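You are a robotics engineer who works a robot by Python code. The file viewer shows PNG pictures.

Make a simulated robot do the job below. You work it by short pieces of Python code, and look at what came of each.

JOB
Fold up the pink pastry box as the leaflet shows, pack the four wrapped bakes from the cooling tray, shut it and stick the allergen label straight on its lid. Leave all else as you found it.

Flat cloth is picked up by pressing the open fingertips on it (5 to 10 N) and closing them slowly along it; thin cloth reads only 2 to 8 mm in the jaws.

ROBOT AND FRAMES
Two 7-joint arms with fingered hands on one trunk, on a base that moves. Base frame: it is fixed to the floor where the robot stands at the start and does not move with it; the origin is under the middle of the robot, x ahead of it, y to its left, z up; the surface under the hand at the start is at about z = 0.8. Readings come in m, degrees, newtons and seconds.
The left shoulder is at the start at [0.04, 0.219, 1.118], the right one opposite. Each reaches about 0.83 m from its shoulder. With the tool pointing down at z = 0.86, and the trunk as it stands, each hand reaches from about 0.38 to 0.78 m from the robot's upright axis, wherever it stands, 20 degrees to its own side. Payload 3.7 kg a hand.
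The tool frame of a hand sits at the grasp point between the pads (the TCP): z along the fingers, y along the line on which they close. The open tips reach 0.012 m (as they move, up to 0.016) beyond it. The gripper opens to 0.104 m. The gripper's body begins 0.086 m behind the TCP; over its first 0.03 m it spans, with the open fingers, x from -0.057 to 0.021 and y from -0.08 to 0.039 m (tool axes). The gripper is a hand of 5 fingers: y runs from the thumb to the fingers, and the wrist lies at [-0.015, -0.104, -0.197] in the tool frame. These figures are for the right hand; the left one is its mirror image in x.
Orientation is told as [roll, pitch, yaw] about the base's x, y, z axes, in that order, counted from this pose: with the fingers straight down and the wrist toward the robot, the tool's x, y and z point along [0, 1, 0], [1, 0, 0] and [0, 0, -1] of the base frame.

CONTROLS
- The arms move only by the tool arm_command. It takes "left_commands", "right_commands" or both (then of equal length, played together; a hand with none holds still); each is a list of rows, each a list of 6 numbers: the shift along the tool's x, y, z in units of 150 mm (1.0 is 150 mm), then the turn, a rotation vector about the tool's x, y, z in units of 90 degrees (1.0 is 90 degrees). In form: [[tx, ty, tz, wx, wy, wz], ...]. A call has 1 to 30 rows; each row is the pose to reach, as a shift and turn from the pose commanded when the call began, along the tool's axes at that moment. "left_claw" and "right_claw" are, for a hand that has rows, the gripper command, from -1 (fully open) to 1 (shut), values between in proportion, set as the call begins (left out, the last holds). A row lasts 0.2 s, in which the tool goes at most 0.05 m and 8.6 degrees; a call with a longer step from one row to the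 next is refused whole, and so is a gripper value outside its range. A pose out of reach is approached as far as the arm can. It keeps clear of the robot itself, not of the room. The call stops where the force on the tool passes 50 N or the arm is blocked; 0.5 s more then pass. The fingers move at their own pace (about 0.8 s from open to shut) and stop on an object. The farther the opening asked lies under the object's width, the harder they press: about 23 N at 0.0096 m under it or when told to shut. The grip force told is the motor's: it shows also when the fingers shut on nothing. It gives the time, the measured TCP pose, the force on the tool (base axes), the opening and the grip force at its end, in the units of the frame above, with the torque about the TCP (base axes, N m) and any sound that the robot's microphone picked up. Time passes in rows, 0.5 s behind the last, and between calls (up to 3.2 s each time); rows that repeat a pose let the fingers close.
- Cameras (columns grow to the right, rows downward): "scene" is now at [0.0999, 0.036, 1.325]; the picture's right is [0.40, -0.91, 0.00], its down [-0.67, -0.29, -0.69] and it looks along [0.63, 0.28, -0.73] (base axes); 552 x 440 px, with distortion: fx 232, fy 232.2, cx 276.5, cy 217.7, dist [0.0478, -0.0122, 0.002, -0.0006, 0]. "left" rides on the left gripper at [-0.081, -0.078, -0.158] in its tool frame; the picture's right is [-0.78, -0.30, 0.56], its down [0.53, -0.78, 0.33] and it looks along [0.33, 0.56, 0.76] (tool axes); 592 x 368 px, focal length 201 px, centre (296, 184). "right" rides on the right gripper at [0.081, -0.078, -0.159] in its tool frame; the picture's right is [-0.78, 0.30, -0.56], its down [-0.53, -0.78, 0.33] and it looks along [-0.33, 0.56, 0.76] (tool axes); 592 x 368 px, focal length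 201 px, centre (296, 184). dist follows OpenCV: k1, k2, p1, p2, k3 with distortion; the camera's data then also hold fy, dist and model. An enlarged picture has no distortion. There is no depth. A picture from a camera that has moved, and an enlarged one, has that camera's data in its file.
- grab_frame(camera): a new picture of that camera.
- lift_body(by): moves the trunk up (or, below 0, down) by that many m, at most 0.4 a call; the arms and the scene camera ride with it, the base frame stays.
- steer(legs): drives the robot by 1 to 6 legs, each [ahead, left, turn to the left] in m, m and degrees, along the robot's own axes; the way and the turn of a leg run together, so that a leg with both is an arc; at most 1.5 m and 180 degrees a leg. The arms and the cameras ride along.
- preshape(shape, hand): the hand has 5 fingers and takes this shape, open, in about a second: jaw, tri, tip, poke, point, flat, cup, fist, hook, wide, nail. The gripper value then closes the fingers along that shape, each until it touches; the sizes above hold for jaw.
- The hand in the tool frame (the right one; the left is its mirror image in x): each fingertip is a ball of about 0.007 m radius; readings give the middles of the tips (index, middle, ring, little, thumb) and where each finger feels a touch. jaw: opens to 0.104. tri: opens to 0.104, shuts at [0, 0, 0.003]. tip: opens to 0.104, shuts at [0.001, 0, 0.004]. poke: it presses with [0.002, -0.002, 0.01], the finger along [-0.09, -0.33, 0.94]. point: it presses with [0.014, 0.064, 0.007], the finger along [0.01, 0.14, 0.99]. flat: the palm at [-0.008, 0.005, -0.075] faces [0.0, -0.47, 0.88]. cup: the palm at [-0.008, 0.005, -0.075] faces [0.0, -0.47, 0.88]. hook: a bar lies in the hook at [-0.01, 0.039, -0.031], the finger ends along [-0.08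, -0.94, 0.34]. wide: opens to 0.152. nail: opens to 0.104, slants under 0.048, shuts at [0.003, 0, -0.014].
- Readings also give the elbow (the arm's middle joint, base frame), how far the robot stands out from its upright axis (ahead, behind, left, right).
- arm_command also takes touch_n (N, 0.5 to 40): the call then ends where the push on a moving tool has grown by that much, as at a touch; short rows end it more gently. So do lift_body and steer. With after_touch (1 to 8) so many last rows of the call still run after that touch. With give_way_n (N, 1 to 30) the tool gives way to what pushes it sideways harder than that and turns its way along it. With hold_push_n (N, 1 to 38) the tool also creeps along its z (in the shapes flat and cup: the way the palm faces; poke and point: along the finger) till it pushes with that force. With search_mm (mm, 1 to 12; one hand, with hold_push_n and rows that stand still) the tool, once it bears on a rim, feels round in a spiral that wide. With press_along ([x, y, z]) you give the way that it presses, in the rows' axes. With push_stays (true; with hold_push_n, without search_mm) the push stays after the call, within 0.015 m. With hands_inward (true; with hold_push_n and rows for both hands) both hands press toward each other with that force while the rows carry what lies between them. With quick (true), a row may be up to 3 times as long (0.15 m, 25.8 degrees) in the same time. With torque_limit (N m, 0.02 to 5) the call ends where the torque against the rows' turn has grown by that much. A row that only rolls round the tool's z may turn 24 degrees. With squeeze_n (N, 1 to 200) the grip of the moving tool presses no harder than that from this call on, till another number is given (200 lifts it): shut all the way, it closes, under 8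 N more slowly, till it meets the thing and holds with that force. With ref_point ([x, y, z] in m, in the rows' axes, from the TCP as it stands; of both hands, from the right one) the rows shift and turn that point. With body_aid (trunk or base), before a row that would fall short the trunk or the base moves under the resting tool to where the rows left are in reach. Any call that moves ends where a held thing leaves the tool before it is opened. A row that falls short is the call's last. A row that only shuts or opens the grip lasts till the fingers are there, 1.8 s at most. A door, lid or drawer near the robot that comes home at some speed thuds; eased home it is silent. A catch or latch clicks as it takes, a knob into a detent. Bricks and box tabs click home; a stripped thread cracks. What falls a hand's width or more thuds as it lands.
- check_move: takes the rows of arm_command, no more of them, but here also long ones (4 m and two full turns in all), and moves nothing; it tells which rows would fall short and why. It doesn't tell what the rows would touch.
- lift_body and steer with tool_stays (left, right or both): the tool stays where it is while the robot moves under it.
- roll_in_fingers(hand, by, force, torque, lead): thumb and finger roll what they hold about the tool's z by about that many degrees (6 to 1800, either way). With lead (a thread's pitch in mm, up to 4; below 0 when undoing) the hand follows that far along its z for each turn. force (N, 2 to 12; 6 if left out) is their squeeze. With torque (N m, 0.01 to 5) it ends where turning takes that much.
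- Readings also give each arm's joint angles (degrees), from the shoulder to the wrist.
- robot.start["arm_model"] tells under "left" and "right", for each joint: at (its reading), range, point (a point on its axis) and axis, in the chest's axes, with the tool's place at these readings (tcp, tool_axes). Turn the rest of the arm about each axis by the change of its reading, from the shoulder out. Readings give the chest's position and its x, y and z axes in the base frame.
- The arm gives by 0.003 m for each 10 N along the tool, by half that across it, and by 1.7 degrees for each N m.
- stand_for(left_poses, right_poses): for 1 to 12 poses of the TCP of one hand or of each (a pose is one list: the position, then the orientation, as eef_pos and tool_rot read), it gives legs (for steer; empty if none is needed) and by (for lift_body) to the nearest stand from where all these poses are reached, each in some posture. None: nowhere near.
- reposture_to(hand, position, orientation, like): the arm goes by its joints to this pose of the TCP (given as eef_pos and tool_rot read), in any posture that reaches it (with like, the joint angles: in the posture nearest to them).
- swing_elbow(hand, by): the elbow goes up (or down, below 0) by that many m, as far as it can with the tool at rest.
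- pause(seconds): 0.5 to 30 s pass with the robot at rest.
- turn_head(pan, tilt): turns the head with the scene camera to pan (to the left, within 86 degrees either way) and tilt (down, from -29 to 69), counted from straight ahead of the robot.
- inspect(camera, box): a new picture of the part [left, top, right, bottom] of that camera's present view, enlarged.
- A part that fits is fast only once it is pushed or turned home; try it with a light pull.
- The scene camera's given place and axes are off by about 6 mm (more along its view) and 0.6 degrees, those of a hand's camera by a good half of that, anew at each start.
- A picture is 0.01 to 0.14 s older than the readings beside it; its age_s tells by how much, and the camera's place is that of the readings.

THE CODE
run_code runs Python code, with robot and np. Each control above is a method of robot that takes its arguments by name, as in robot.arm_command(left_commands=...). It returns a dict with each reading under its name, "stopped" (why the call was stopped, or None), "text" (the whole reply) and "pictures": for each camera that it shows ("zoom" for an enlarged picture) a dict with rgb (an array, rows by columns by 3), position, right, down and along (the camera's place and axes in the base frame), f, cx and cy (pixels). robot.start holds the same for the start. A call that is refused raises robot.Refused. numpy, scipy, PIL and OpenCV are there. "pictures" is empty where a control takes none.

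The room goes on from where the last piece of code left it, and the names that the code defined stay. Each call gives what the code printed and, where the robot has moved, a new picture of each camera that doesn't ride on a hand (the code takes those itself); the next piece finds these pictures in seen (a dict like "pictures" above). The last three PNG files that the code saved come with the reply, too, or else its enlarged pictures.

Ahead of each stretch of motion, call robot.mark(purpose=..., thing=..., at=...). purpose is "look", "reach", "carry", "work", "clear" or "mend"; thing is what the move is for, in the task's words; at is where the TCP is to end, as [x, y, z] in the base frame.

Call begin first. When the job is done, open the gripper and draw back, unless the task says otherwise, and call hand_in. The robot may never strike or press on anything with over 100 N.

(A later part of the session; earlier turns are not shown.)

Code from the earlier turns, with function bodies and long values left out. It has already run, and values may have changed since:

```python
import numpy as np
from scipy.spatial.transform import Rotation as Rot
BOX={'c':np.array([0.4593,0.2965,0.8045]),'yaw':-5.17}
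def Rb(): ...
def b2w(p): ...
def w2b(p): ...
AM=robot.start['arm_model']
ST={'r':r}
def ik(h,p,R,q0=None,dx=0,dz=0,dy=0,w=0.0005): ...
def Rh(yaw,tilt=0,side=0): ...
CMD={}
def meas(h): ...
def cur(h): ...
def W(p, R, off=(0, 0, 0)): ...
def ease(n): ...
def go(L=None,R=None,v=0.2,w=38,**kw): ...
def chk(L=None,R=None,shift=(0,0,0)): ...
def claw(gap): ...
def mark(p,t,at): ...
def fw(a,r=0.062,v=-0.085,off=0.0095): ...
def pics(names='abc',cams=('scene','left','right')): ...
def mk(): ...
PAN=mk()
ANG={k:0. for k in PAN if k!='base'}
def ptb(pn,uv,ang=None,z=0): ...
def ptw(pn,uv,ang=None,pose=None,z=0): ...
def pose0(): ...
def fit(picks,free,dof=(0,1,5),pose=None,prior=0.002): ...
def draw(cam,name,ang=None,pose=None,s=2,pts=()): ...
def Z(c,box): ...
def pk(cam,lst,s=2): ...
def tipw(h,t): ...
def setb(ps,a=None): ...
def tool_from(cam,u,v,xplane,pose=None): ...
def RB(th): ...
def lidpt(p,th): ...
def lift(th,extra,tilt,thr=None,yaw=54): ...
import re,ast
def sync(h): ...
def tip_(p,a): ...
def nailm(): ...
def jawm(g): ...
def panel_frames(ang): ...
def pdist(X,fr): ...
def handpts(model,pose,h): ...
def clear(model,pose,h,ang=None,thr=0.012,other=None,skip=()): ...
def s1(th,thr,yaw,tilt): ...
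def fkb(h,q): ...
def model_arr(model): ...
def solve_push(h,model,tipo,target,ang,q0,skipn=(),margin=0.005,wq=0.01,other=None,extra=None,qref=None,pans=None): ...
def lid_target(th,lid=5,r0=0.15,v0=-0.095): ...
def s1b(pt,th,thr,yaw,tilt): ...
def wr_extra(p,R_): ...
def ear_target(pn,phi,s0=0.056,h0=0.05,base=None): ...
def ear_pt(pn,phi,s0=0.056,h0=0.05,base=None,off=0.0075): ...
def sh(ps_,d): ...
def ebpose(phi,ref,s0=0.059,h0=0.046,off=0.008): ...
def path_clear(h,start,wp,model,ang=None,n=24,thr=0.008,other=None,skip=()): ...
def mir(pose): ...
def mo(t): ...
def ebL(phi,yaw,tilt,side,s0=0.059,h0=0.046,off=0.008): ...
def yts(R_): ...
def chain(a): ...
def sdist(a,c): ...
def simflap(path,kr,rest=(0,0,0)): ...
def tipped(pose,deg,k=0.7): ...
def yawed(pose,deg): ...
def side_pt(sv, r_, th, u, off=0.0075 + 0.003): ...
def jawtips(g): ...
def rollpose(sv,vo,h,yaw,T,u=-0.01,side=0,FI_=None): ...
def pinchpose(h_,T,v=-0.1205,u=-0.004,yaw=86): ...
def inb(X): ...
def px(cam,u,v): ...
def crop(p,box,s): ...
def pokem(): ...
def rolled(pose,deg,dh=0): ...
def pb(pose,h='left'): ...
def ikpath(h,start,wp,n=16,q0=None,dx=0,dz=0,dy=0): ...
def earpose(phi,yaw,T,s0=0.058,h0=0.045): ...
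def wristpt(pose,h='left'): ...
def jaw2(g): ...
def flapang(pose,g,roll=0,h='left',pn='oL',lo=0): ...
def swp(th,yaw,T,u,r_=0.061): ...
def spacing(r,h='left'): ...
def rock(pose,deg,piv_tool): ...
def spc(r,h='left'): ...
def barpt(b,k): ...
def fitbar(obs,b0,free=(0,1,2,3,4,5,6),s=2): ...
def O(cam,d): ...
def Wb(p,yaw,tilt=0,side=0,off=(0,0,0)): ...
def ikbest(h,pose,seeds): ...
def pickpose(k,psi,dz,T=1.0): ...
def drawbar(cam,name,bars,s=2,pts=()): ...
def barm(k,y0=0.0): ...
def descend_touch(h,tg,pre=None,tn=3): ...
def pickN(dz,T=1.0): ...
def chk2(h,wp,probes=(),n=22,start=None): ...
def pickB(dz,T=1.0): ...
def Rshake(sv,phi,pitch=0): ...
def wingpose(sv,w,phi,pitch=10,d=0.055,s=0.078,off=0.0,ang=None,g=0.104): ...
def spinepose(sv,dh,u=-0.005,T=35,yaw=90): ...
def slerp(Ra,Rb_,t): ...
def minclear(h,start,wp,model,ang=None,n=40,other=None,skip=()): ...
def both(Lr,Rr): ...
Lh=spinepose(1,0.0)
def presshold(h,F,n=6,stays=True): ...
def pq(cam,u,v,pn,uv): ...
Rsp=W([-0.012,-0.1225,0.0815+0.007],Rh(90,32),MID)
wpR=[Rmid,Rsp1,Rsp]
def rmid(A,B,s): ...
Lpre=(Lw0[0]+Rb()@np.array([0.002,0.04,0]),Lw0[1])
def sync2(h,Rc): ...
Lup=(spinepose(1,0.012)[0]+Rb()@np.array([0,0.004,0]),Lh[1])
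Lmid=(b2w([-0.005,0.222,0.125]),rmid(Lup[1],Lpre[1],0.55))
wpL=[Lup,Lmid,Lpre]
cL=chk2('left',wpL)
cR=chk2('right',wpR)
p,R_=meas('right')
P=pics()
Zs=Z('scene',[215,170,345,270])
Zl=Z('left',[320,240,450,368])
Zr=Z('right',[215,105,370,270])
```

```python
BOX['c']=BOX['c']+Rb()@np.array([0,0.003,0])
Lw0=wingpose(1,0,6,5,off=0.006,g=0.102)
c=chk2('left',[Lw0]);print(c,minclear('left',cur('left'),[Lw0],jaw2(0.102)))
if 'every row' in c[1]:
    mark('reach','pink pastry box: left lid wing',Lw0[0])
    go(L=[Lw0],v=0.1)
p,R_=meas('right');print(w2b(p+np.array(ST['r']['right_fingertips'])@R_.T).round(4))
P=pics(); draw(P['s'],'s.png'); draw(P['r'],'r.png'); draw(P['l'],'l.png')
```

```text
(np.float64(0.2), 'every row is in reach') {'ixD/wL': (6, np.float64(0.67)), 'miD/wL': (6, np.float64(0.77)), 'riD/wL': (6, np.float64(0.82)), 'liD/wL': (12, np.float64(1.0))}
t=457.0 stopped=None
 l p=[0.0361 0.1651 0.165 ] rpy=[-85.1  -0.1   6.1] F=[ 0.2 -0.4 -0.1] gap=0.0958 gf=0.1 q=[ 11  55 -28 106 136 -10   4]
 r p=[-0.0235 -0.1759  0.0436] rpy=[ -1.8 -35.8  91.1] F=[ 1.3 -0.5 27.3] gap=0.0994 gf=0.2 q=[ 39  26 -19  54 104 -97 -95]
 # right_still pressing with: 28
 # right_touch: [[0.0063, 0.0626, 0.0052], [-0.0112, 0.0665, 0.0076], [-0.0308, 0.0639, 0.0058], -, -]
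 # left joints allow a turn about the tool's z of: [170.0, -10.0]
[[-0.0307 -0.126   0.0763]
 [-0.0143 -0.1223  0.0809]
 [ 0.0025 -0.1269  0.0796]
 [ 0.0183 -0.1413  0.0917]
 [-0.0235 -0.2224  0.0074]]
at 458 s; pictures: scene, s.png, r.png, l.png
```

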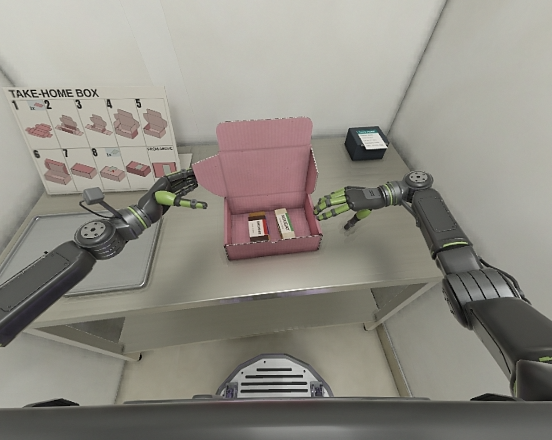

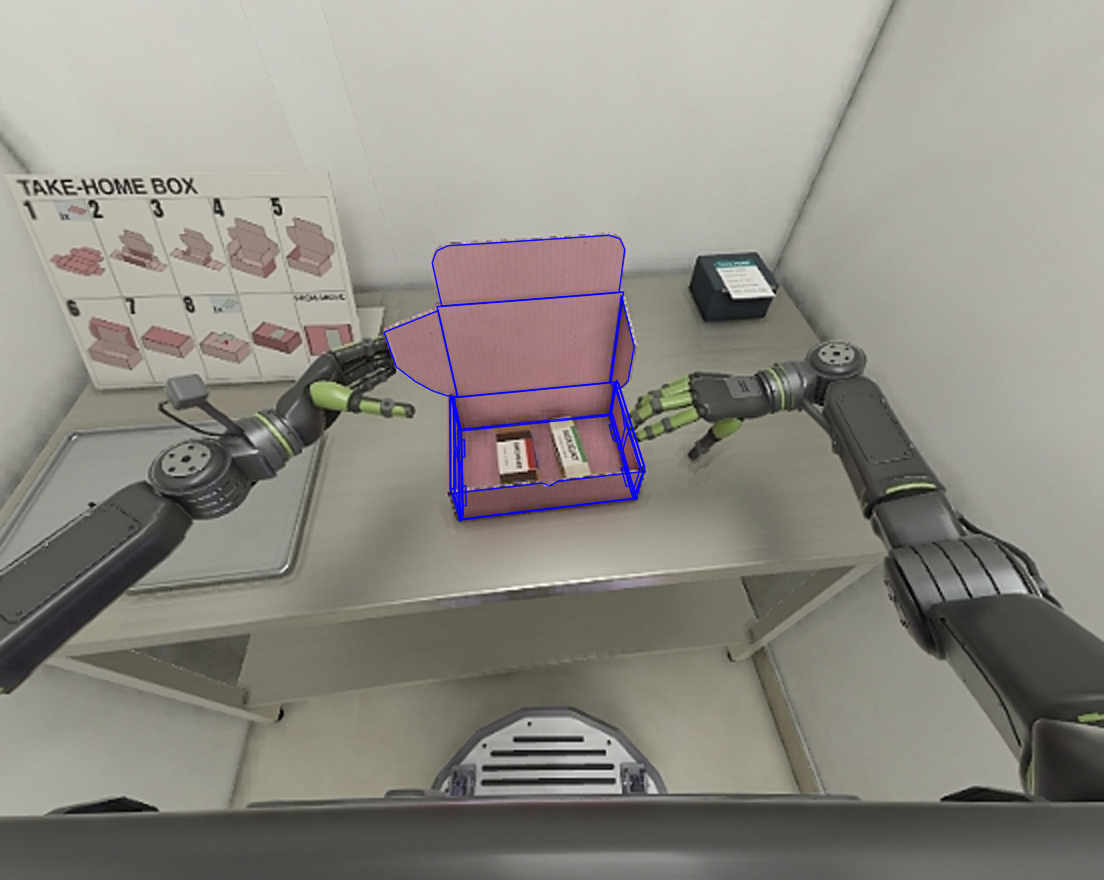

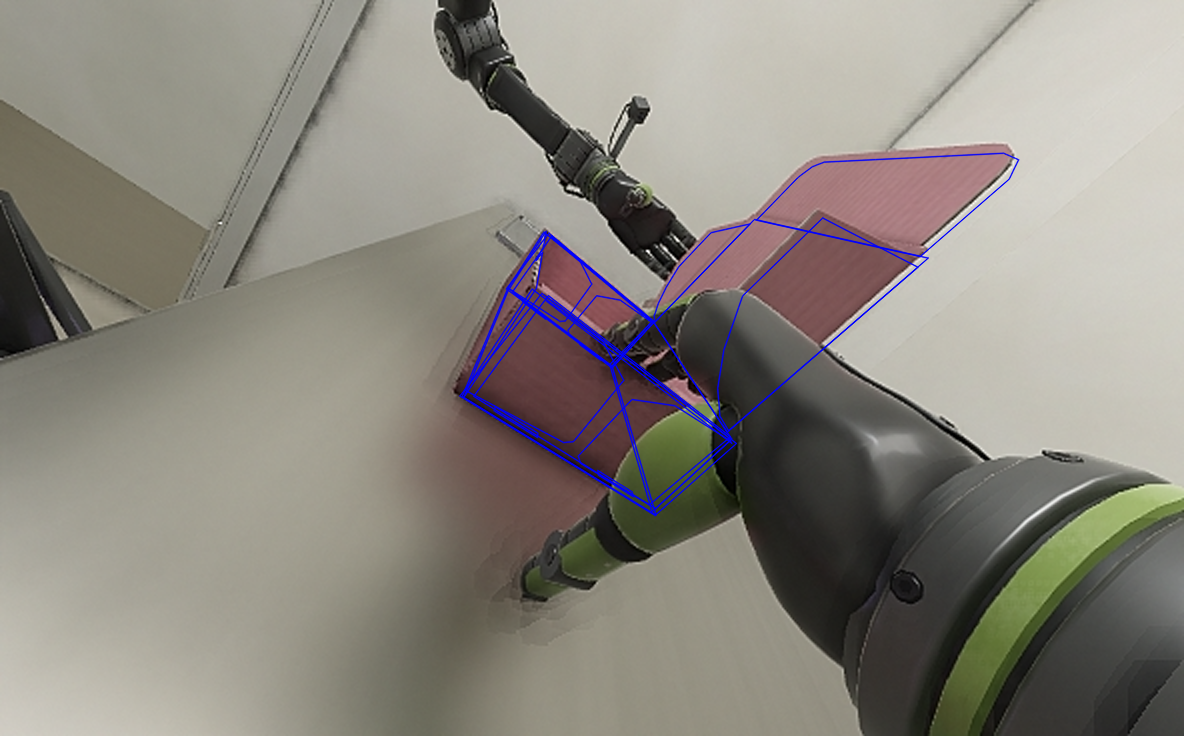

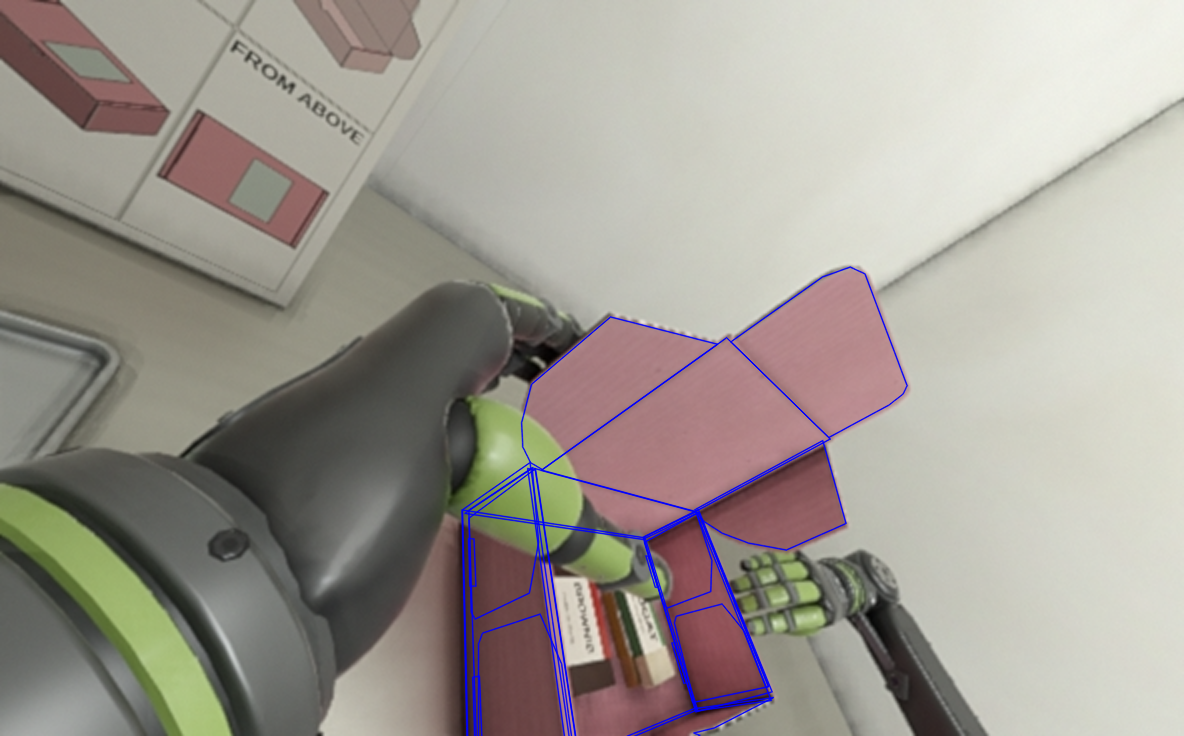

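```python
wl=[wingpose(1,w,8,5,ang={'lid':l},g=0.102) for w,l in ((30,-1.8),(60,-1.8),(90,0),(115,4),(143,1.5))]
c=chk2('left',wl);print(c)
if 'every row' in c[1]:
    mark('work','pink pastry box: fold the left lid wing',wl[-1][0])
    go(L=wl,v=0.06)
P=pics(); A_={**ANG,'wL':138,'lid':-2}; draw(P['s'],'s.png',A_); draw(P['r'],'r.png',A_); draw(P['l'],'l.png',A_)
```

```text
(np.float64(0.7), 'every row is in reach')
t=463.4 stopped=None
 l p=[-0.0254  0.0708  0.1634] rpy=[-84.7   0.1   8.3] F=[-0.3  1.9 -0.3] gap=0.0981 gf=0.0 q=[ 21  54 -53 121 142  18  -6]
 r p=[-0.0236 -0.1763  0.044 ] rpy=[ -2.2 -35.9  91.2] F=[-0.2 -0.8 26.9] gap=0.0993 gf=0.0 q=[ 39  26 -19  54 104 -97 -95]
 # left_touch: [[-0.0099, 0.0649, 0.0071], [0.007, 0.0596, 0.0127], -, -, -]
 # right_still pressing with: 28
 # right_touch: [[0.0053, 0.0636, 0.005], [-0.0122, 0.0652, 0.0078], [-0.0307, 0.0638, 0.0062], -, -]
 # left joints allow a turn about the tool's z of: [200.0, -20.0]
at 463 s; pictures: scene, s.png, r.png, l.png
```

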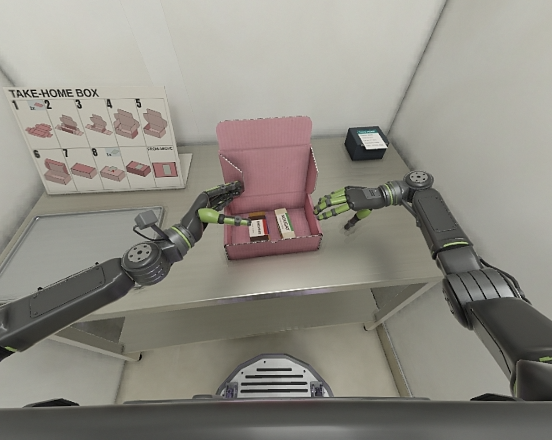

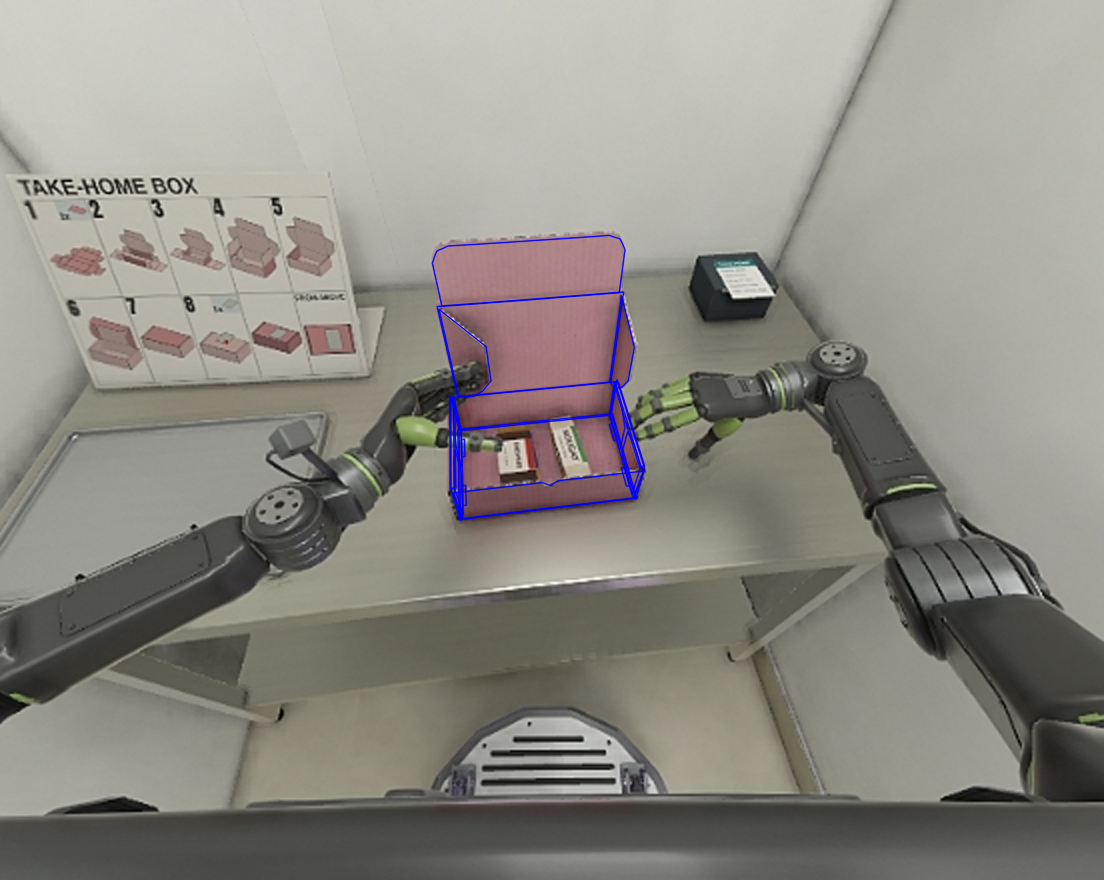

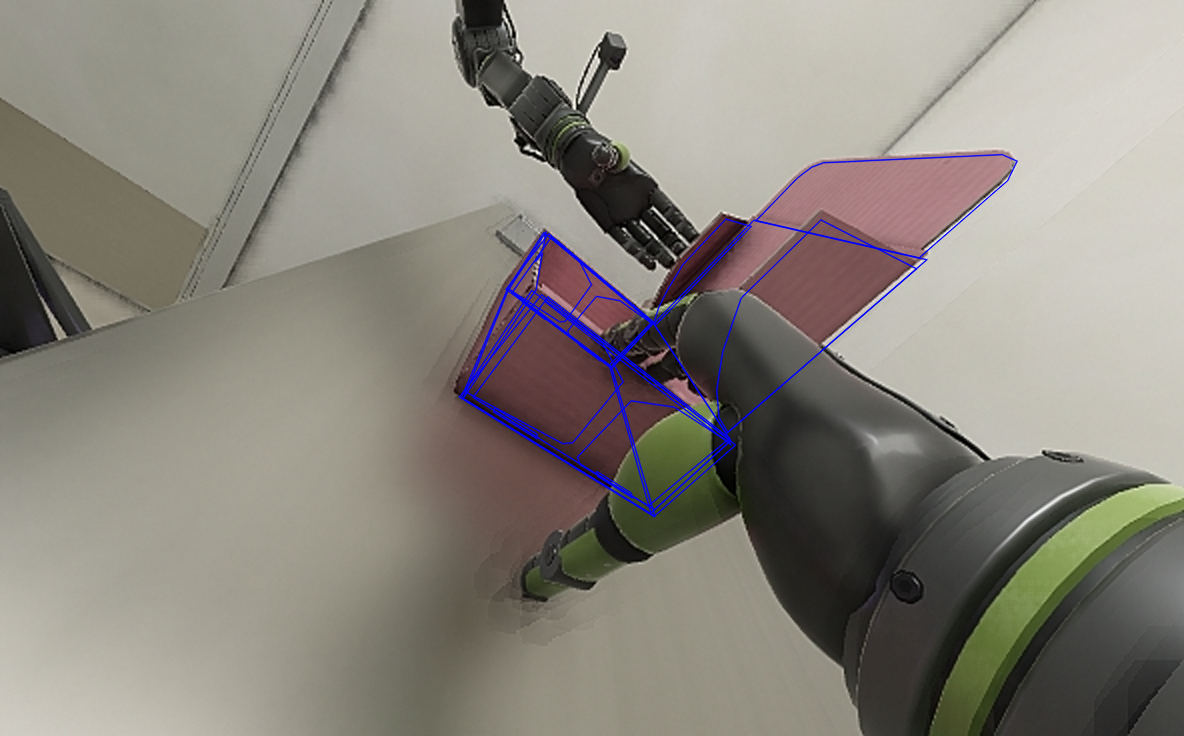

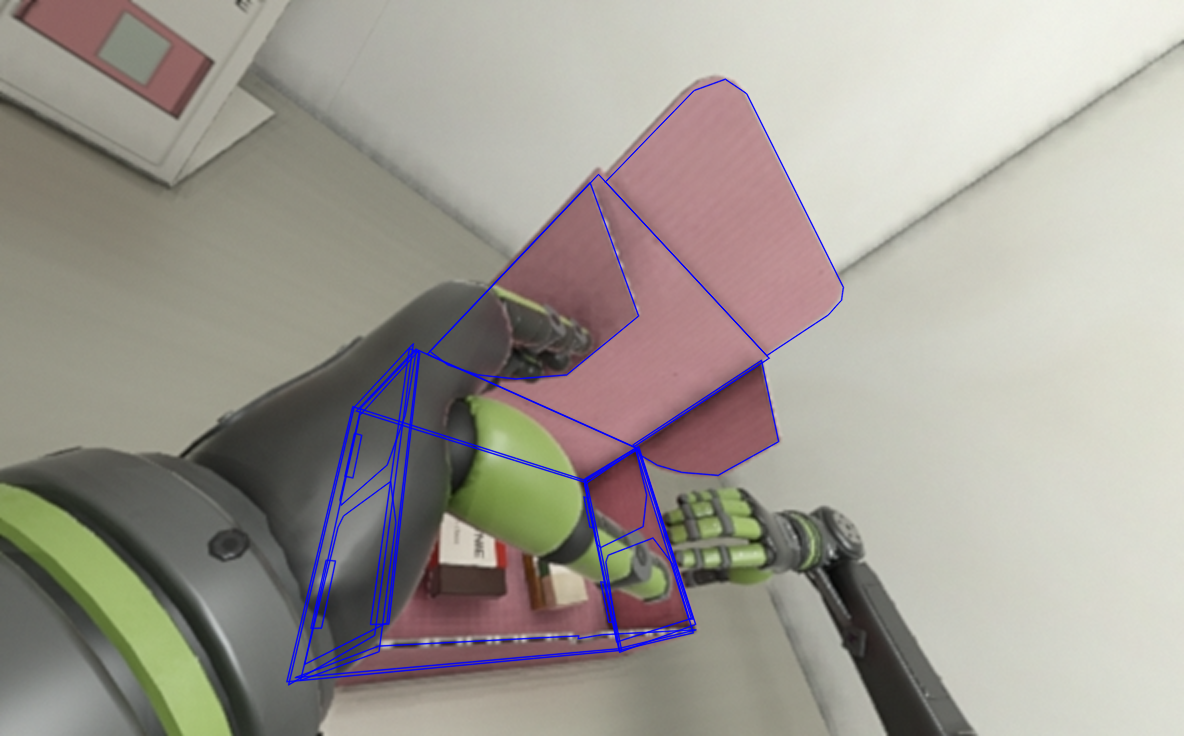

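```python
Zs=Z('scene',[205,140,265,205]); Zl=Z('left',[230,70,370,200]); Zr=Z('right',[310,85,400,165])
A_={**ANG,'wL':136,'lid':-2.3}
draw(Zs,'a.png',A_); draw(Zl,'b.png',A_); draw(Zr,'c.png',A_)
```

```text
at 463 s; pictures: a.png, b.png, c.png
```

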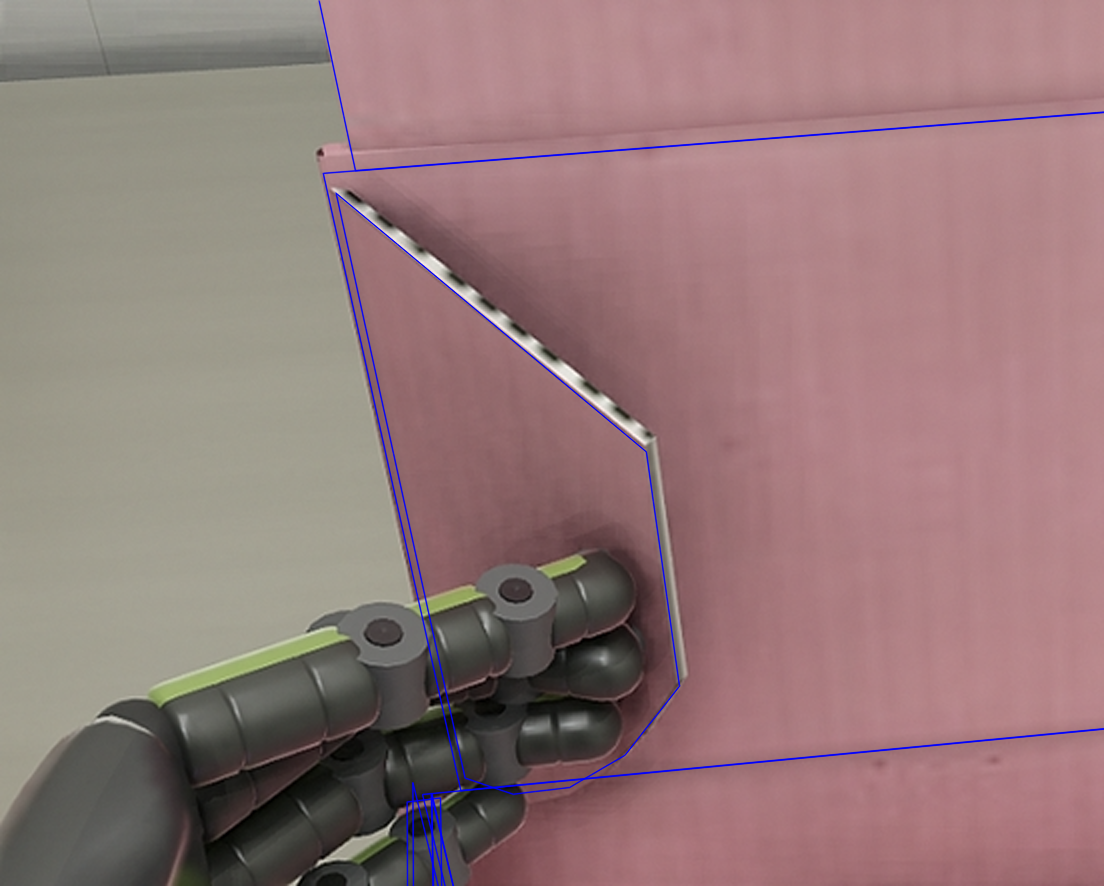

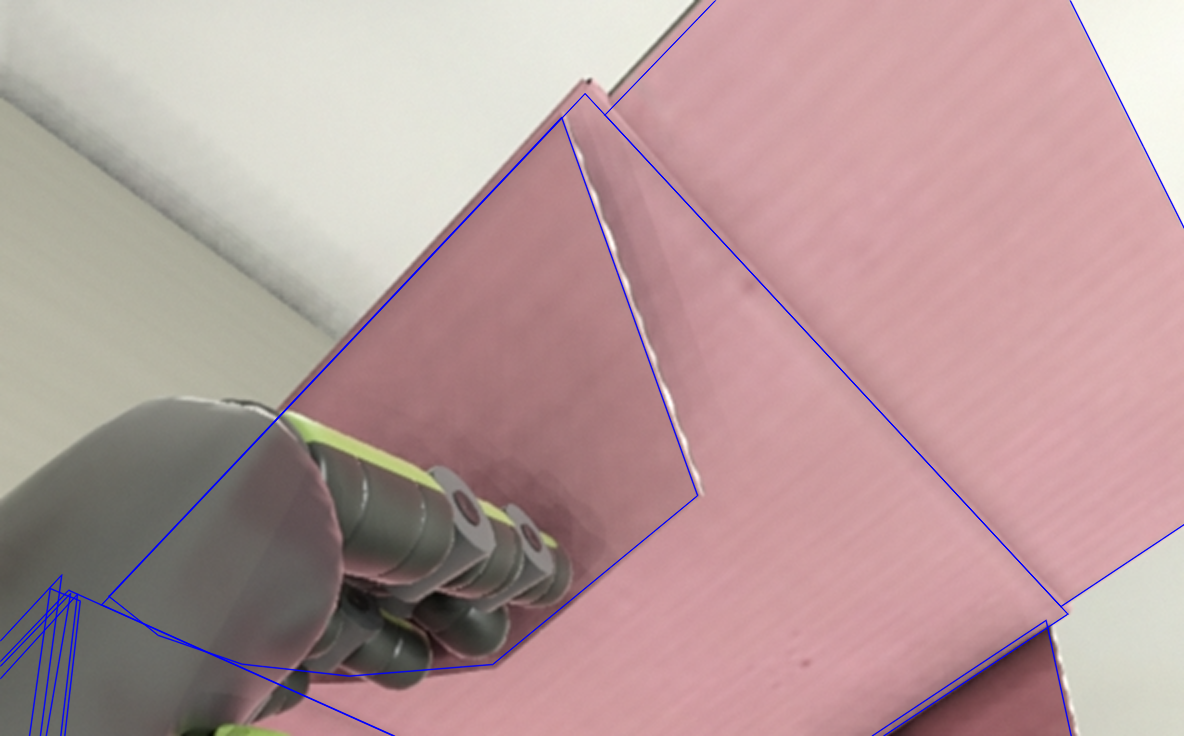

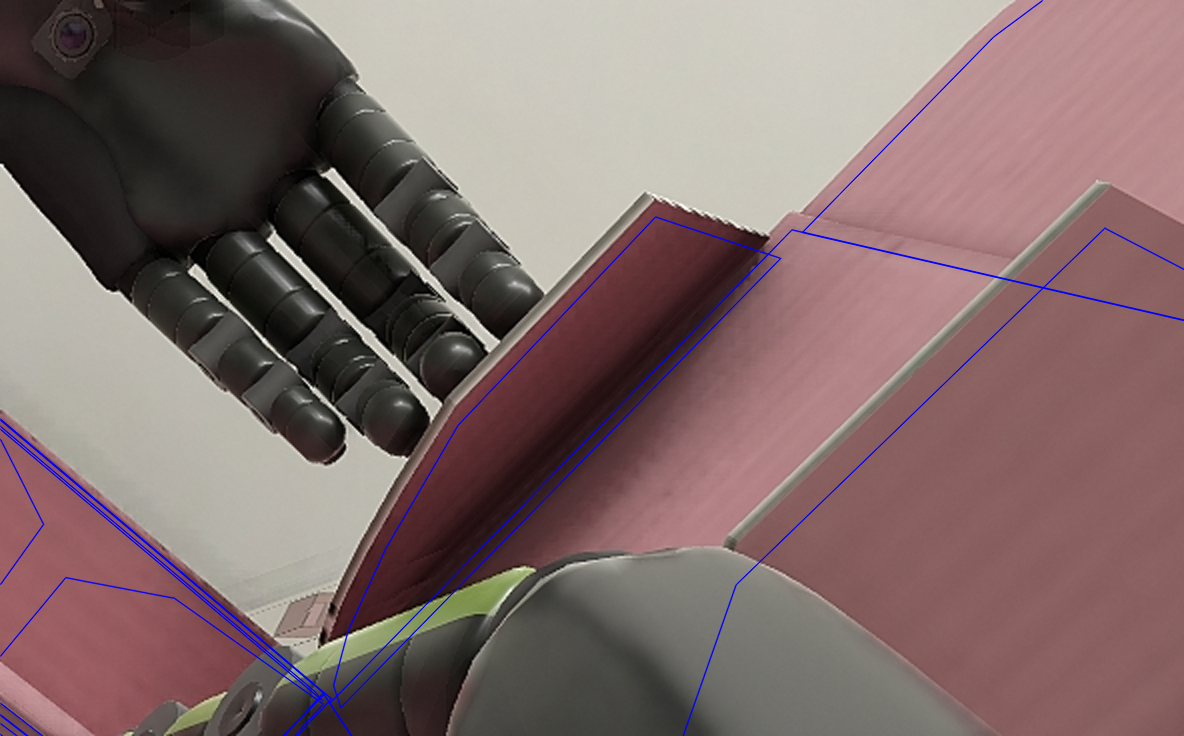

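```python
print(AM['left']['range'])
# refine lid/tuck model from the zooms: crease 2 mm further out
PAN['lid']=('B',(0.157,0),(0,-1,0),[(0.157,-0.1125),(0.312,-0.1125),(0.312,0.1125),(0.157,0.1125)])
PAN['tuck']=('lid',(0.312,0),(0,-1,0),[(0.312,-0.1075),(0.366,-0.1075),(0.379,-0.1),(0.384,-0.088),(0.384,0.088),(0.379,0.1),(0.366,0.1075),(0.312,0.1075)])
ANG['wL']=91
def Rv(a): return Rot.from_rotvec([0,-np.radians(a),0]).as_matrix()
def tuckpinch(l,t,phi=8,pitch=0,r=0.055,v=0.09,n=0):
    a={**ANG,'lid':l,'tuck':t};X=ptb('tuck',(0.312+r,v),a,z=-0.0015-n)
    return W(X,Rv(ANG['B']-90+l+t)@Rshake(1,phi,pitch),(0,0,0.003))
for phi,pitch in [(8,0),(0,0),(8,15),(8,-15)]:
    q=ST['r']['left_joint angles'];print('phi',phi,'pitch',pitch)
    for l,t in [(-2,0),(0,30),(3,60),(5,88),(35,60)]:
        ps=tuckpinch(l,t,phi,pitch);q,e,ed,J=ik('left',*ps,q0=q)
        print('  ',l,t,pb(ps)[0],q.round().astype(int),round(e,4),clear(jaw2(0.003),ps,'left',{'lid':l,'tuck':t},0.008,skip=('tuck',)))
```

```text
[[-66.0, 170.0], [-23.0, 147.0], [-147.0, 147.0], [2.0, 144.0], [-164.0, 164.0], [-115.0, 115.0], [-172.0, 172.0]]
phi 8 pitch 0
   -2 0 [0.0816 0.093  0.2865] [ 56  58 -67 109 164  10  -1] 0.0 {'liD/lid': 4}
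   0 30 [0.0469 0.093  0.2785] [ 60  57 -85 104  80  38  55] 0.0 {'liD/lid': 4}
   3 60 [0.0178 0.093  0.255 ] [ 57  49 -89  88  55  65  50] 0.0 {'liD/lid': 4}
   5 88 [0.0072 0.093  0.2266] [ 58  39 -90  66  39  88  41] 0.0 {'liD/lid': 4, 'thD/wL': -5, 'thP/wL': -10}
   35 60 [-0.0676  0.093   0.1961] [ 52  45 -92  80  35  87  29] 0.0 {'liD/lid': 4}
phi 0 pitch 0
   -2 0 [0.082  0.093  0.2864] [ 56  57 -65 102 153  -4  10] 0.0 {'liD/lid': 5}
   0 30 [0.0473 0.093  0.2787] [ 24  39 -25 100 149 -22 -32] 0.0 {'liD/lid': 5}
   3 60 [0.018  0.093  0.2554] [ 19  25 -13  89 150 -52 -69] 0.0 {'liD/lid': 5}
   5 88 [0.0071 0.093  0.227 ] [ 26  19 -11  72 149 -80 -96] 0.0 {'liD/lid': 5, 'thD/wL': -8, 'thP/wL': -9}
   35 60 [-0.0677  0.093   0.1965] [  12   20  -10   86  148  -79 -100] 0.0 {'liD/lid': 5}
phi 8 pitch 15
   -2 0 [0.0816 0.0929 0.2872] [ 105   58 -119  111  164   15   13] 0.0 {}
   0 30 [0.0466 0.0929 0.2791] [  90   59 -118  115  112   41   29] 0.0 {}
   3 60 [0.0172 0.0929 0.2554] [  79   52 -120  102   83   69   23] 0.0 {}
   5 88 [0.0064 0.0929 0.2265] [  73   42 -120   81   65   91   14] 0.0 {'thD/wL': -4, 'thP/wL': -10}
   35 60 [-0.0684  0.0929  0.196 ] [  68   45 -122   91   59   92    2] 0.0 {}
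phi 8 pitch -15
   -2 0 [0.0816 0.0929 0.2857] [ 29  44 -37 105 150   1   2] 0.0 {'liD/lid': 2}
   0 30 [0.0474 0.0929 0.2778] [ 17  21 -13  93 151 -35 -39] 0.0 {'liD/lid': 2}
   3 60 [0.0185 0.0929 0.2547] [ 24  13  -8  72 153 -72 -68] 0.0 {'liD/lid': 2, 'thP/wL': 6}
   5 88 [0.0079 0.0929 0.2266] [  38   11  -10   48  148 -103  -92] 0.0 {'liD/lid': 2, 'thD/wL': -4, 'thP/wL': -10}
   35 60 [-0.0669  0.0929  0.1962] [ 22  12  -9  68 148 -99 -93] 0.0 {'liD/lid': 2, 'thP/wL': 6}
at 463 s; pictures: none, as the robot has not moved
```

```python
def Rf(tilt,side=0,yaw=0): return Rh(yaw,tilt,side)
print('side sign',(Rf(40,30)@np.array([0.015,-0.104,-0.197])).round(3))
seeds=[ST['r']['left_joint angles'],[10,30,-20,100,140,-40,-60],[20,40,-40,100,60,60,0],[0,30,-10,110,0,40,0]]
def show(name,ps):
    b=sorted(ikbest('left',ps,seeds),key=lambda x:(x[0]>0.002,-x[2]))
    print(name,pb(ps)[0],'wr',wristpt(ps).round(2),[(x[0],x[1],x[2]) for x in b[:2]])
for side in (0,-25,-40):
    print('side',side)
    for l,t,T in [(-2,0,30),(0,50,55),(5,100,72)]:
        a={**ANG,'lid':l,'tuck':t};X=ptb('tuck',(0.312+0.058,0.0),a,z=-0.0015)
        show('pinch %d %d'%(l,t),W(X,Rf(T,side),(0,0,0.003)))
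    for l,t,T in [(40,105,55),(72,100,40),(72,100,25)]:
        a={**ANG,'lid':l,'tuck':t};X=ptb('tuck',(0.312+0.04,0.0),a,z=-0.010)
        show('face %d %d'%(l,T),W(X,Rf(T,side),(0.011,0.059,0.004)))
    for l,t,T in [(25,70,0),(50,105,10),(73,100,30)]:
        a={**ANG,'lid':l,'tuck':t};X=ptb('tuck',(0.312+0.04,0.0),a,z=-0.010)
        show('corner %d %d'%(l,T),W(X,Rf(T,side),(0,-0.033,0.003)))
```

```text
side sign [-0.194 -0.086  0.07 ]
side 0
pinch -2 0 [0.0806 0.     0.292 ] wr [-0.11  0.02  0.41] [(np.float64(0.0), [53, -2, -40, 105, 164, 100, -140], 0), (np.float64(0.0), [52, -2, -40, 105, 164, 100, -140], 0)]
pinch 0 50 [0.0281 0.     0.2698] wr [-0.19  0.02  0.3 ] [(np.float64(0.0), [35, 5, -55, 118, 133, 85, -129], 25), (np.float64(0.0), [50, 12, -68, 118, 143, 96, -116], 18)]
pinch 5 100 [ 0.0034 -0.      0.2158] wr [-0.22  0.01  0.18] [(np.float64(0.0), [23, 10, -63, 110, 103, 73, -106], 33), (np.float64(0.0), [16, 6, -56, 110, 98, 64, -108], 29)]
face 40 55 [-0.0902 -0.011   0.1194] wr [-0.31  0.    0.15] [(np.float64(0.0), [8, 7, -68, 114, 103, 79, -110], 29), (np.float64(0.0), [2, 4, -62, 114, 99, 72, -112], 27)]
face 72 40 [-0.1315 -0.011   0.0487] wr [-0.34  0.    0.13] [(np.float64(0.0), [1, 6, -67, 114, 110, 81, -111], 29), (np.float64(0.0), [8, 9, -74, 114, 115, 89, -108], 26)]
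face 72 25 [-0.1389 -0.011   0.0622] wr [-0.32  0.    0.2 ] [(np.float64(0.0), [9, 4, -68, 121, 131, 97, -121], 18), (np.float64(0.0), [-11, -7, -53, 121, 119, 76, -135], 15)]
corner 25 0 [0.0026 0.     0.2233] wr [-0.1   0.02  0.42] [(np.float64(0.0015), [41, -23, -21, 105, 153, 115, -162], 0), (np.float64(0.0), [68, 10, -56, 104, 31, -115, 69], 0)]
corner 50 10 [-0.0345  0.      0.15  ] wr [-0.17  0.02  0.33] [(np.float64(0.0), [29, -7, -41, 116, 158, 109, -143], 5), (np.float64(0.0), [33, -2, -45, 116, 164, 111, -136], 0)]
corner 73 30 [-0.0567 -0.      0.0998] wr [-0.25  0.01  0.22] [(np.float64(0.0), [20, 7, -61, 119, 140, 93, -122], 21), (np.float64(0.0), [-4, -14, -40, 119, 125, 68, -146], 9)]
side -25
pinch -2 0 [0.0807 0.0013 0.2918] wr [-0.1   0.1   0.39] [(np.float64(0.0), [36, -14, -14, 114, -7, -81, 24], 9), (np.float64(0.0008), [34, -23, -11, 114, 164, 79, -163], 0)]
pinch 0 50 [0.0283 0.0013 0.2696] wr [-0.17  0.1   0.28] [(np.float64(0.0), [40, 26, -58, 126, 152, 67, -103], 12), (np.float64(0.0), [52, 31, -71, 126, 153, 72, -91], 11)]
pinch 5 100 [0.0036 0.0013 0.2157] wr [-0.19  0.1   0.17] [(np.float64(0.0), [27, 28, -64, 117, 111, 55, -82], 26), (np.float64(0.0), [24, 26, -60, 117, 110, 51, -84], 26)]
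face 40 55 [-0.0937 -0.0083  0.1218] wr [-0.29  0.09  0.14] [(np.float64(0.0), [12, 26, -70, 123, 112, 63, -87], 20), (np.float64(0.0), [-20, 1, -36, 123, 108, 22, -109], 20)]
face 72 40 [-0.1342 -0.0083  0.052 ] wr [-0.32  0.09  0.12] [(np.float64(0.0), [10, 26, -75, 122, 121, 69, -85], 21), (np.float64(0.0), [-23, 5, -40, 122, 118, 32, -111], 21)]
face 72 25 [-0.1407 -0.0083  0.0661] wr [-0.31  0.09  0.18] [(np.float64(0.0), [25, 27, -81, 131, 147, 84, -85], 12), (np.float64(0.0), [-10, 11, -49, 131, 142, 61, -119], 12)]
corner 25 0 [0.0026 0.0013 0.2231] wr [-0.1  0.1  0.4] [(np.float64(0.0), [63, 26, -55, 115, 41, -91, 84], 24), (np.float64(0.0), [59, 23, -50, 115, 38, -94, 81], 20)]
corner 50 10 [-0.0345  0.0013  0.1497] wr [-0.17  0.1   0.3 ] [(np.float64(0.0), [25, 10, -37, 126, 3, -91, 58], 18), (np.float64(0.0004), [9, -23, -17, 126, 164, 87, -160], 0)]
corner 73 30 [-0.0566  0.0013  0.0996] wr [-0.23  0.1   0.2 ] [(np.float64(0.0), [8, 16, -47, 127, 153, 63, -115], 10), (np.float64(0.0), [25, 27, -65, 127, 154, 72, -95], 9)]
side -40
pinch -2 0 [0.0809 0.0019 0.2914] wr [-0.08  0.14  0.36] [(np.float64(0.0), [41, 16, -30, 114, 17, -65, 56], 29), (np.float64(0.0), [34, 0, -16, 114, 14, -70, 36], 23)]
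pinch 0 50 [0.0286 0.0019 0.2694] wr [-0.15  0.14  0.27] [(np.float64(0.0), [12, 0, -19, 124, 7, -37, 21], 20), (np.float64(0.0), [52, 40, -71, 124, 149, 53, -73], 14)]
pinch 5 100 [0.004  0.0019 0.2155] wr [-0.16  0.14  0.16] [(np.float64(0.0), [28, 35, -61, 115, 103, 40, -60], 28), (np.float64(0.0), [2, 9, -25, 115, 111, 3, -90], 28)]
face 40 55 [-0.0952 -0.0059  0.1229] wr [-0.27  0.13  0.12] [(np.float64(0.0), [13, 34, -68, 123, 108, 48, -67], 21), (np.float64(0.0), [-16, 11, -33, 123, 114, 12, -94], 21)]
face 72 40 [-0.1354 -0.0059  0.0534] wr [-0.31  0.13  0.09] [(np.float64(0.0), [9, 35, -72, 122, 116, 52, -65], 22), (np.float64(0.0), [-20, 15, -38, 122, 123, 20, -94], 22)]
face 72 25 [-0.1414 -0.0059  0.0678] wr [-0.3   0.13  0.15] [(np.float64(0.0), [22, 37, -79, 131, 142, 63, -70], 13), (np.float64(0.0), [-7, 24, -48, 131, 149, 46, -100], 13)]
corner 25 0 [0.0026 0.0019 0.2226] wr [-0.1   0.14  0.36] [(np.float64(0.0), [48, 27, -42, 119, 38, -81, 82], 24), (np.float64(0.0), [52, 30, -47, 119, 39, -78, 86], 24)]
corner 50 10 [-0.0344  0.0019  0.1493] wr [-0.16  0.14  0.27] [(np.float64(0.0), [9, -4, -17, 127, 9, -78, 38], 16), (np.float64(0.0), [10, -3, -18, 127, 9, -78, 39], 16)]
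corner 73 30 [-0.0564  0.0019  0.0992] wr [-0.22  0.14  0.17] [(np.float64(0.0), [-11, -2, -20, 125, 6, -39, 24], 18), (np.float64(0.0), [35, 40, -77, 125, 151, 57, -67], 13)]
at 463 s; pictures: none, as the robot has not moved
```

```python
VT=-0.04
def edgepose(l,t,T,pre=0.0,back=0.02,v=None):
    a={**ANG,'lid':l,'tuck':t};v=VT if v is None else v
    E=ptb('tuck',(0.384,v),a,z=-0.003);H=ptb('lid',(0.157,v),a,z=-0.0015);d=(H-E)/np.linalg.norm(H-E)
    return W(E+pre*d,Rh(0,T),(0,0.058+0.19*back-0.007,0.004-back))
def facepose(l,t,T,r,pre=0.0,v=None,y=0.058):
    a={**ANG,'lid':l,'tuck':t};v=VT if v is None else v
    return W(ptb('tuck',(0.312+r,v),a,z=-0.003-0.007+pre),Rh(0,T),(0,y,0.004))
seq1=[(-2.3,0,77,0.004),(0,8,82,0.004),(2,18,87,0.005),(3,32,88,0.005),(4,48,86,0.004),(5,62,82,0.003)]
E1=[edgepose(*s) for s in seq1]
def rroll(l,t,T): return 0.052-0.007*np.radians(max(0,(l+t+0.9)-(T-11)))
seq2=[(7,78,77),(12,94,70),(22,104,61),(38,108,52),(55,108,46),(66,107,44),(74,103,43)]
F2=[facepose(l,t,T,rroll(l,t,T),0.002) for l,t,T in seq2]
q=[35,5,-55,118,133,85,-129]
for s,ps in list(zip(seq1,E1))+list(zip(seq2,F2)):
    q,e,ed,J=ik('left',*ps,q0=q)
    a={**ANG,'lid':s[0],'tuck':s[1]}
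    print(s,'r=%.3f'%rroll(*s[:3]),pb(ps)[0],wristpt(ps).round(2),q.round().astype(int),round(e,4),clear(jaw2(0.102),ps,'left',a,0.012),'tip',ptb('tuck',(0.384,0),a,z=-0.003).round(3)[[0,2]])
print('front wall top',ptb('F',(-0.157,0.05)).round(4))
A1=wingpose(1,100,8,5,d=0.06,g=0.102)
S0=edgepose(-2.3,0,77,-0.012); S0=(S0[0]+Rb()@np.array([-0.002,0,0]),S0[1])
B1=(b2w([-0.085,0.125,0.195]),rmid(A1[1],S0[1],0.15))
C1=(b2w([-0.035,0.04,0.25]),rmid(A1[1],S0[1],0.65))
D1=(S0[0]+Rb()@np.array([-0.045,0.005,0.004]),rmid(A1[1],S0[1],0.97))
wp0=[A1,B1,C1,D1,S0]
print(minclear('left',A1,wp0[1:],jaw2(0.102),{'wL':90}))
print(chk2('left',wp0,n=14,probes=E1+F2))
q=ikpath('left',cur('left'),wp0,n=12)
```

```text
(-2.3, 0, 77, 0.004) r=0.052 [ 0.0882 -0.04    0.2424] [-0.13 -0.02  0.19] [ 41   6 -67  91 109  74 -95] 0.0 {'thD/lid': -7, 'thP/lid': 11, 'ixD/tuck': -4, 'ixP/tuck': 7, 'miD/tuck': -4, 'miP/tuck': 7, 'riD/tuck': -6, 'riP/tuck': 9, 'liD/tuck': -7} tip [0.085 0.303]
(0, 8, 82, 0.004) r=0.052 [ 0.0743 -0.04    0.2424] [-0.14 -0.02  0.17] [ 41   7 -70  90 103  76 -91] 0.0 {'thD/lid': -3, 'ixD/tuck': -4, 'ixP/tuck': 7, 'miD/tuck': -4, 'miP/tuck': 7, 'riD/tuck': -6, 'riP/tuck': 9, 'liD/tuck': -7} tip [0.066 0.303]
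(2, 18, 87, 0.005) r=0.052 [ 0.0597 -0.04    0.2386] [-0.14 -0.02  0.15] [ 40   7 -73  88  96  78 -87] 0.0 {'thD/lid': 3, 'ixD/tuck': -5, 'ixP/tuck': 6, 'miD/tuck': -5, 'miP/tuck': 6, 'riD/tuck': -7, 'riP/tuck': 9, 'liD/tuck': -8} tip [0.046 0.299]
(3, 32, 88, 0.005) r=0.052 [ 0.0417 -0.04    0.2302] [-0.16 -0.02  0.13] [ 38   8 -74  89  94  80 -87] 0.0 {'ixD/tuck': -5, 'ixP/tuck': 6, 'miD/tuck': -5, 'miP/tuck': 6, 'riD/tuck': -6, 'riP/tuck': 9, 'liD/tuck': -8} tip [0.026 0.29 ]
(4, 48, 86, 0.004) r=0.052 [ 0.0217 -0.04    0.216 ] [-0.18 -0.02  0.13] [ 35   8 -76  92  94  82 -89] 0.0 {'ixD/tuck': -4, 'ixP/tuck': 7, 'miD/tuck': -4, 'miP/tuck': 7, 'riD/tuck': -5, 'riP/tuck': 9, 'liD/tuck': -7} tip [0.008 0.276]
(5, 62, 82, 0.003) r=0.052 [ 0.0053 -0.04    0.2   ] [-0.2  -0.02  0.12] [ 33   8 -76  95  95  83 -92] 0.0 {'ixD/tuck': -3, 'ixP/tuck': 8, 'miD/tuck': -3, 'miP/tuck': 8, 'riD/tuck': -4, 'riP/tuck': 10, 'liD/tuck': -6} tip [-0.004  0.259]
(7, 78, 77) r=0.050 [-0.0093 -0.04    0.1845] [-0.22 -0.02  0.13] [ 30   7 -76  98  98  83 -95] 0.0 {'ixD/tuck': -3, 'miD/tuck': -3, 'riD/tuck': -2, 'liD/tuck': 0} tip [-0.015  0.237]
(12, 94, 70) r=0.046 [-0.0263 -0.04    0.1673] [-0.25 -0.02  0.14] [  27    7  -76  102  103   84 -100] 0.0 {'ixD/tuck': -3, 'miD/tuck': -3, 'riD/tuck': -1, 'liD/tuck': 8} tip [-0.026  0.208]
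(22, 104, 61) r=0.043 [-0.052  -0.04    0.1502] [-0.27 -0.03  0.15] [  24    6  -75  107  108   87 -106] 0.0 {'ixD/tuck': -3, 'miD/tuck': -3, 'riD/tuck': 1} tip [-0.041  0.177]
(38, 108, 52) r=0.039 [-0.0851 -0.04    0.1248] [-0.3  -0.02  0.16] [  19    4  -75  111  112   90 -110] 0.0 {'ixD/tuck': -3, 'miD/tuck': -3, 'riD/tuck': 1} tip [-0.06   0.138]
(55, 108, 46) r=0.036 [-0.1099 -0.04    0.0915] [-0.32 -0.02  0.15] [  15    4  -76  111  114   92 -110] 0.0 {'ixD/tuck': -3, 'miD/tuck': -3, 'riD/tuck': 1} tip [-0.072  0.095]
(66, 107, 44) r=0.035 [-0.1194 -0.04    0.0661] [-0.33 -0.03  0.14] [  14    4  -77  109  114   91 -107] 0.0 {'ixD/tuck': -3, 'miD/tuck': -3, 'riD/tuck': 0, 'liD/tuck': 11} tip [-0.074  0.066]
(74, 103, 43) r=0.034 [-0.1247 -0.04    0.0464] [-0.34 -0.03  0.12] [  12    5  -78  106  114   91 -104] 0.0 {'ixD/F': -1, 'miD/F': -1, 'riD/F': 1, 'ixD/tuck': -3, 'miD/tuck': -3, 'riD/tuck': 0, 'liD/tuck': 10, 'thD/table': 0} tip [-0.076  0.045]
front wall top [-0.0835  0.05    0.0764]
{'ixD/wL': (-7, np.float64(0.0)), 'miD/wL': (-7, np.float64(0.0)), 'riD/wL': (-6, np.float64(0.0)), 'liD/wL': (10, np.float64(0.0)), 'ixD/tuck': (3, np.float64(0.97)), 'miD/tuck': (3, np.float64(0.97)), 'riD/tuck': (3, np.float64(0.97)), 'liD/tuck': (5, np.float64(1.0)), 'thD/lid': (-5, np.float64(1.0))}
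(np.float64(3.1), 'left hand would fall short: row 5, 6, 7, 8, 9 (row 5: joint 4 at its end (1 is at the shoulder); short by 0.017 m and 9.0 degrees; another posture of the arm reaches the ')
0.00 [-0.023  0.069  0.164] [  8.   0. -85.] [ 21  54 -52 120 142  17  -6] 0.0000 0.0
0.09 [-0.048  0.112  0.171] [  9.   1. -84.] [  7  60 -39 125 136  13   0] 0.0000 0.0
0.18 [-0.084  0.125  0.192] [ 14.   9. -77.] [  4  68 -42 138 137  30 -12] 0.0000 0.0
0.27 [-0.083  0.121  0.207] [ 18.  17. -71.] [  9  67 -47 144 143  42 -29] 0.0000 0.0
0.36 [-0.076  0.107  0.22 ] [ 21.  25. -65.] [ 17  61 -55 144 141  51 -40] 0.0031 2.9
0.45 [-0.064  0.087  0.232] [ 24.  33. -60.] [ 24  50 -61 144 140  65 -57] 0.0031 2.4
0.55 [-0.051  0.064  0.242] [ 25.  41. -54.] [ 30  39 -64 142 140  76 -74] 0.0000 0.0
0.64 [-0.036  0.041  0.25 ] [ 26.  49. -48.] [ 33  30 -68 136 134  82 -84] 0.0000 0.0
0.73 [-0.019  0.016  0.255] [ 25.  59. -40.] [ 37  22 -71 128 126  85 -92] 0.0000 0.0
0.82 [ 0.004 -0.012  0.26 ] [ 20.  68. -27.] [ 41  15 -74 117 120  87 -98] 0.0000 0.0
0.91 [ 0.035 -0.033  0.262] [  9.  74. -12.] [ 45  11 -76 105 117  86 -99] 0.0000 0.0
1.00 [ 0.087 -0.04   0.258] [ 0. 77. -0.] [ 49   9 -75  93 117  81 -94] 0.0000 0.0
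at 463 s; pictures: scene
```

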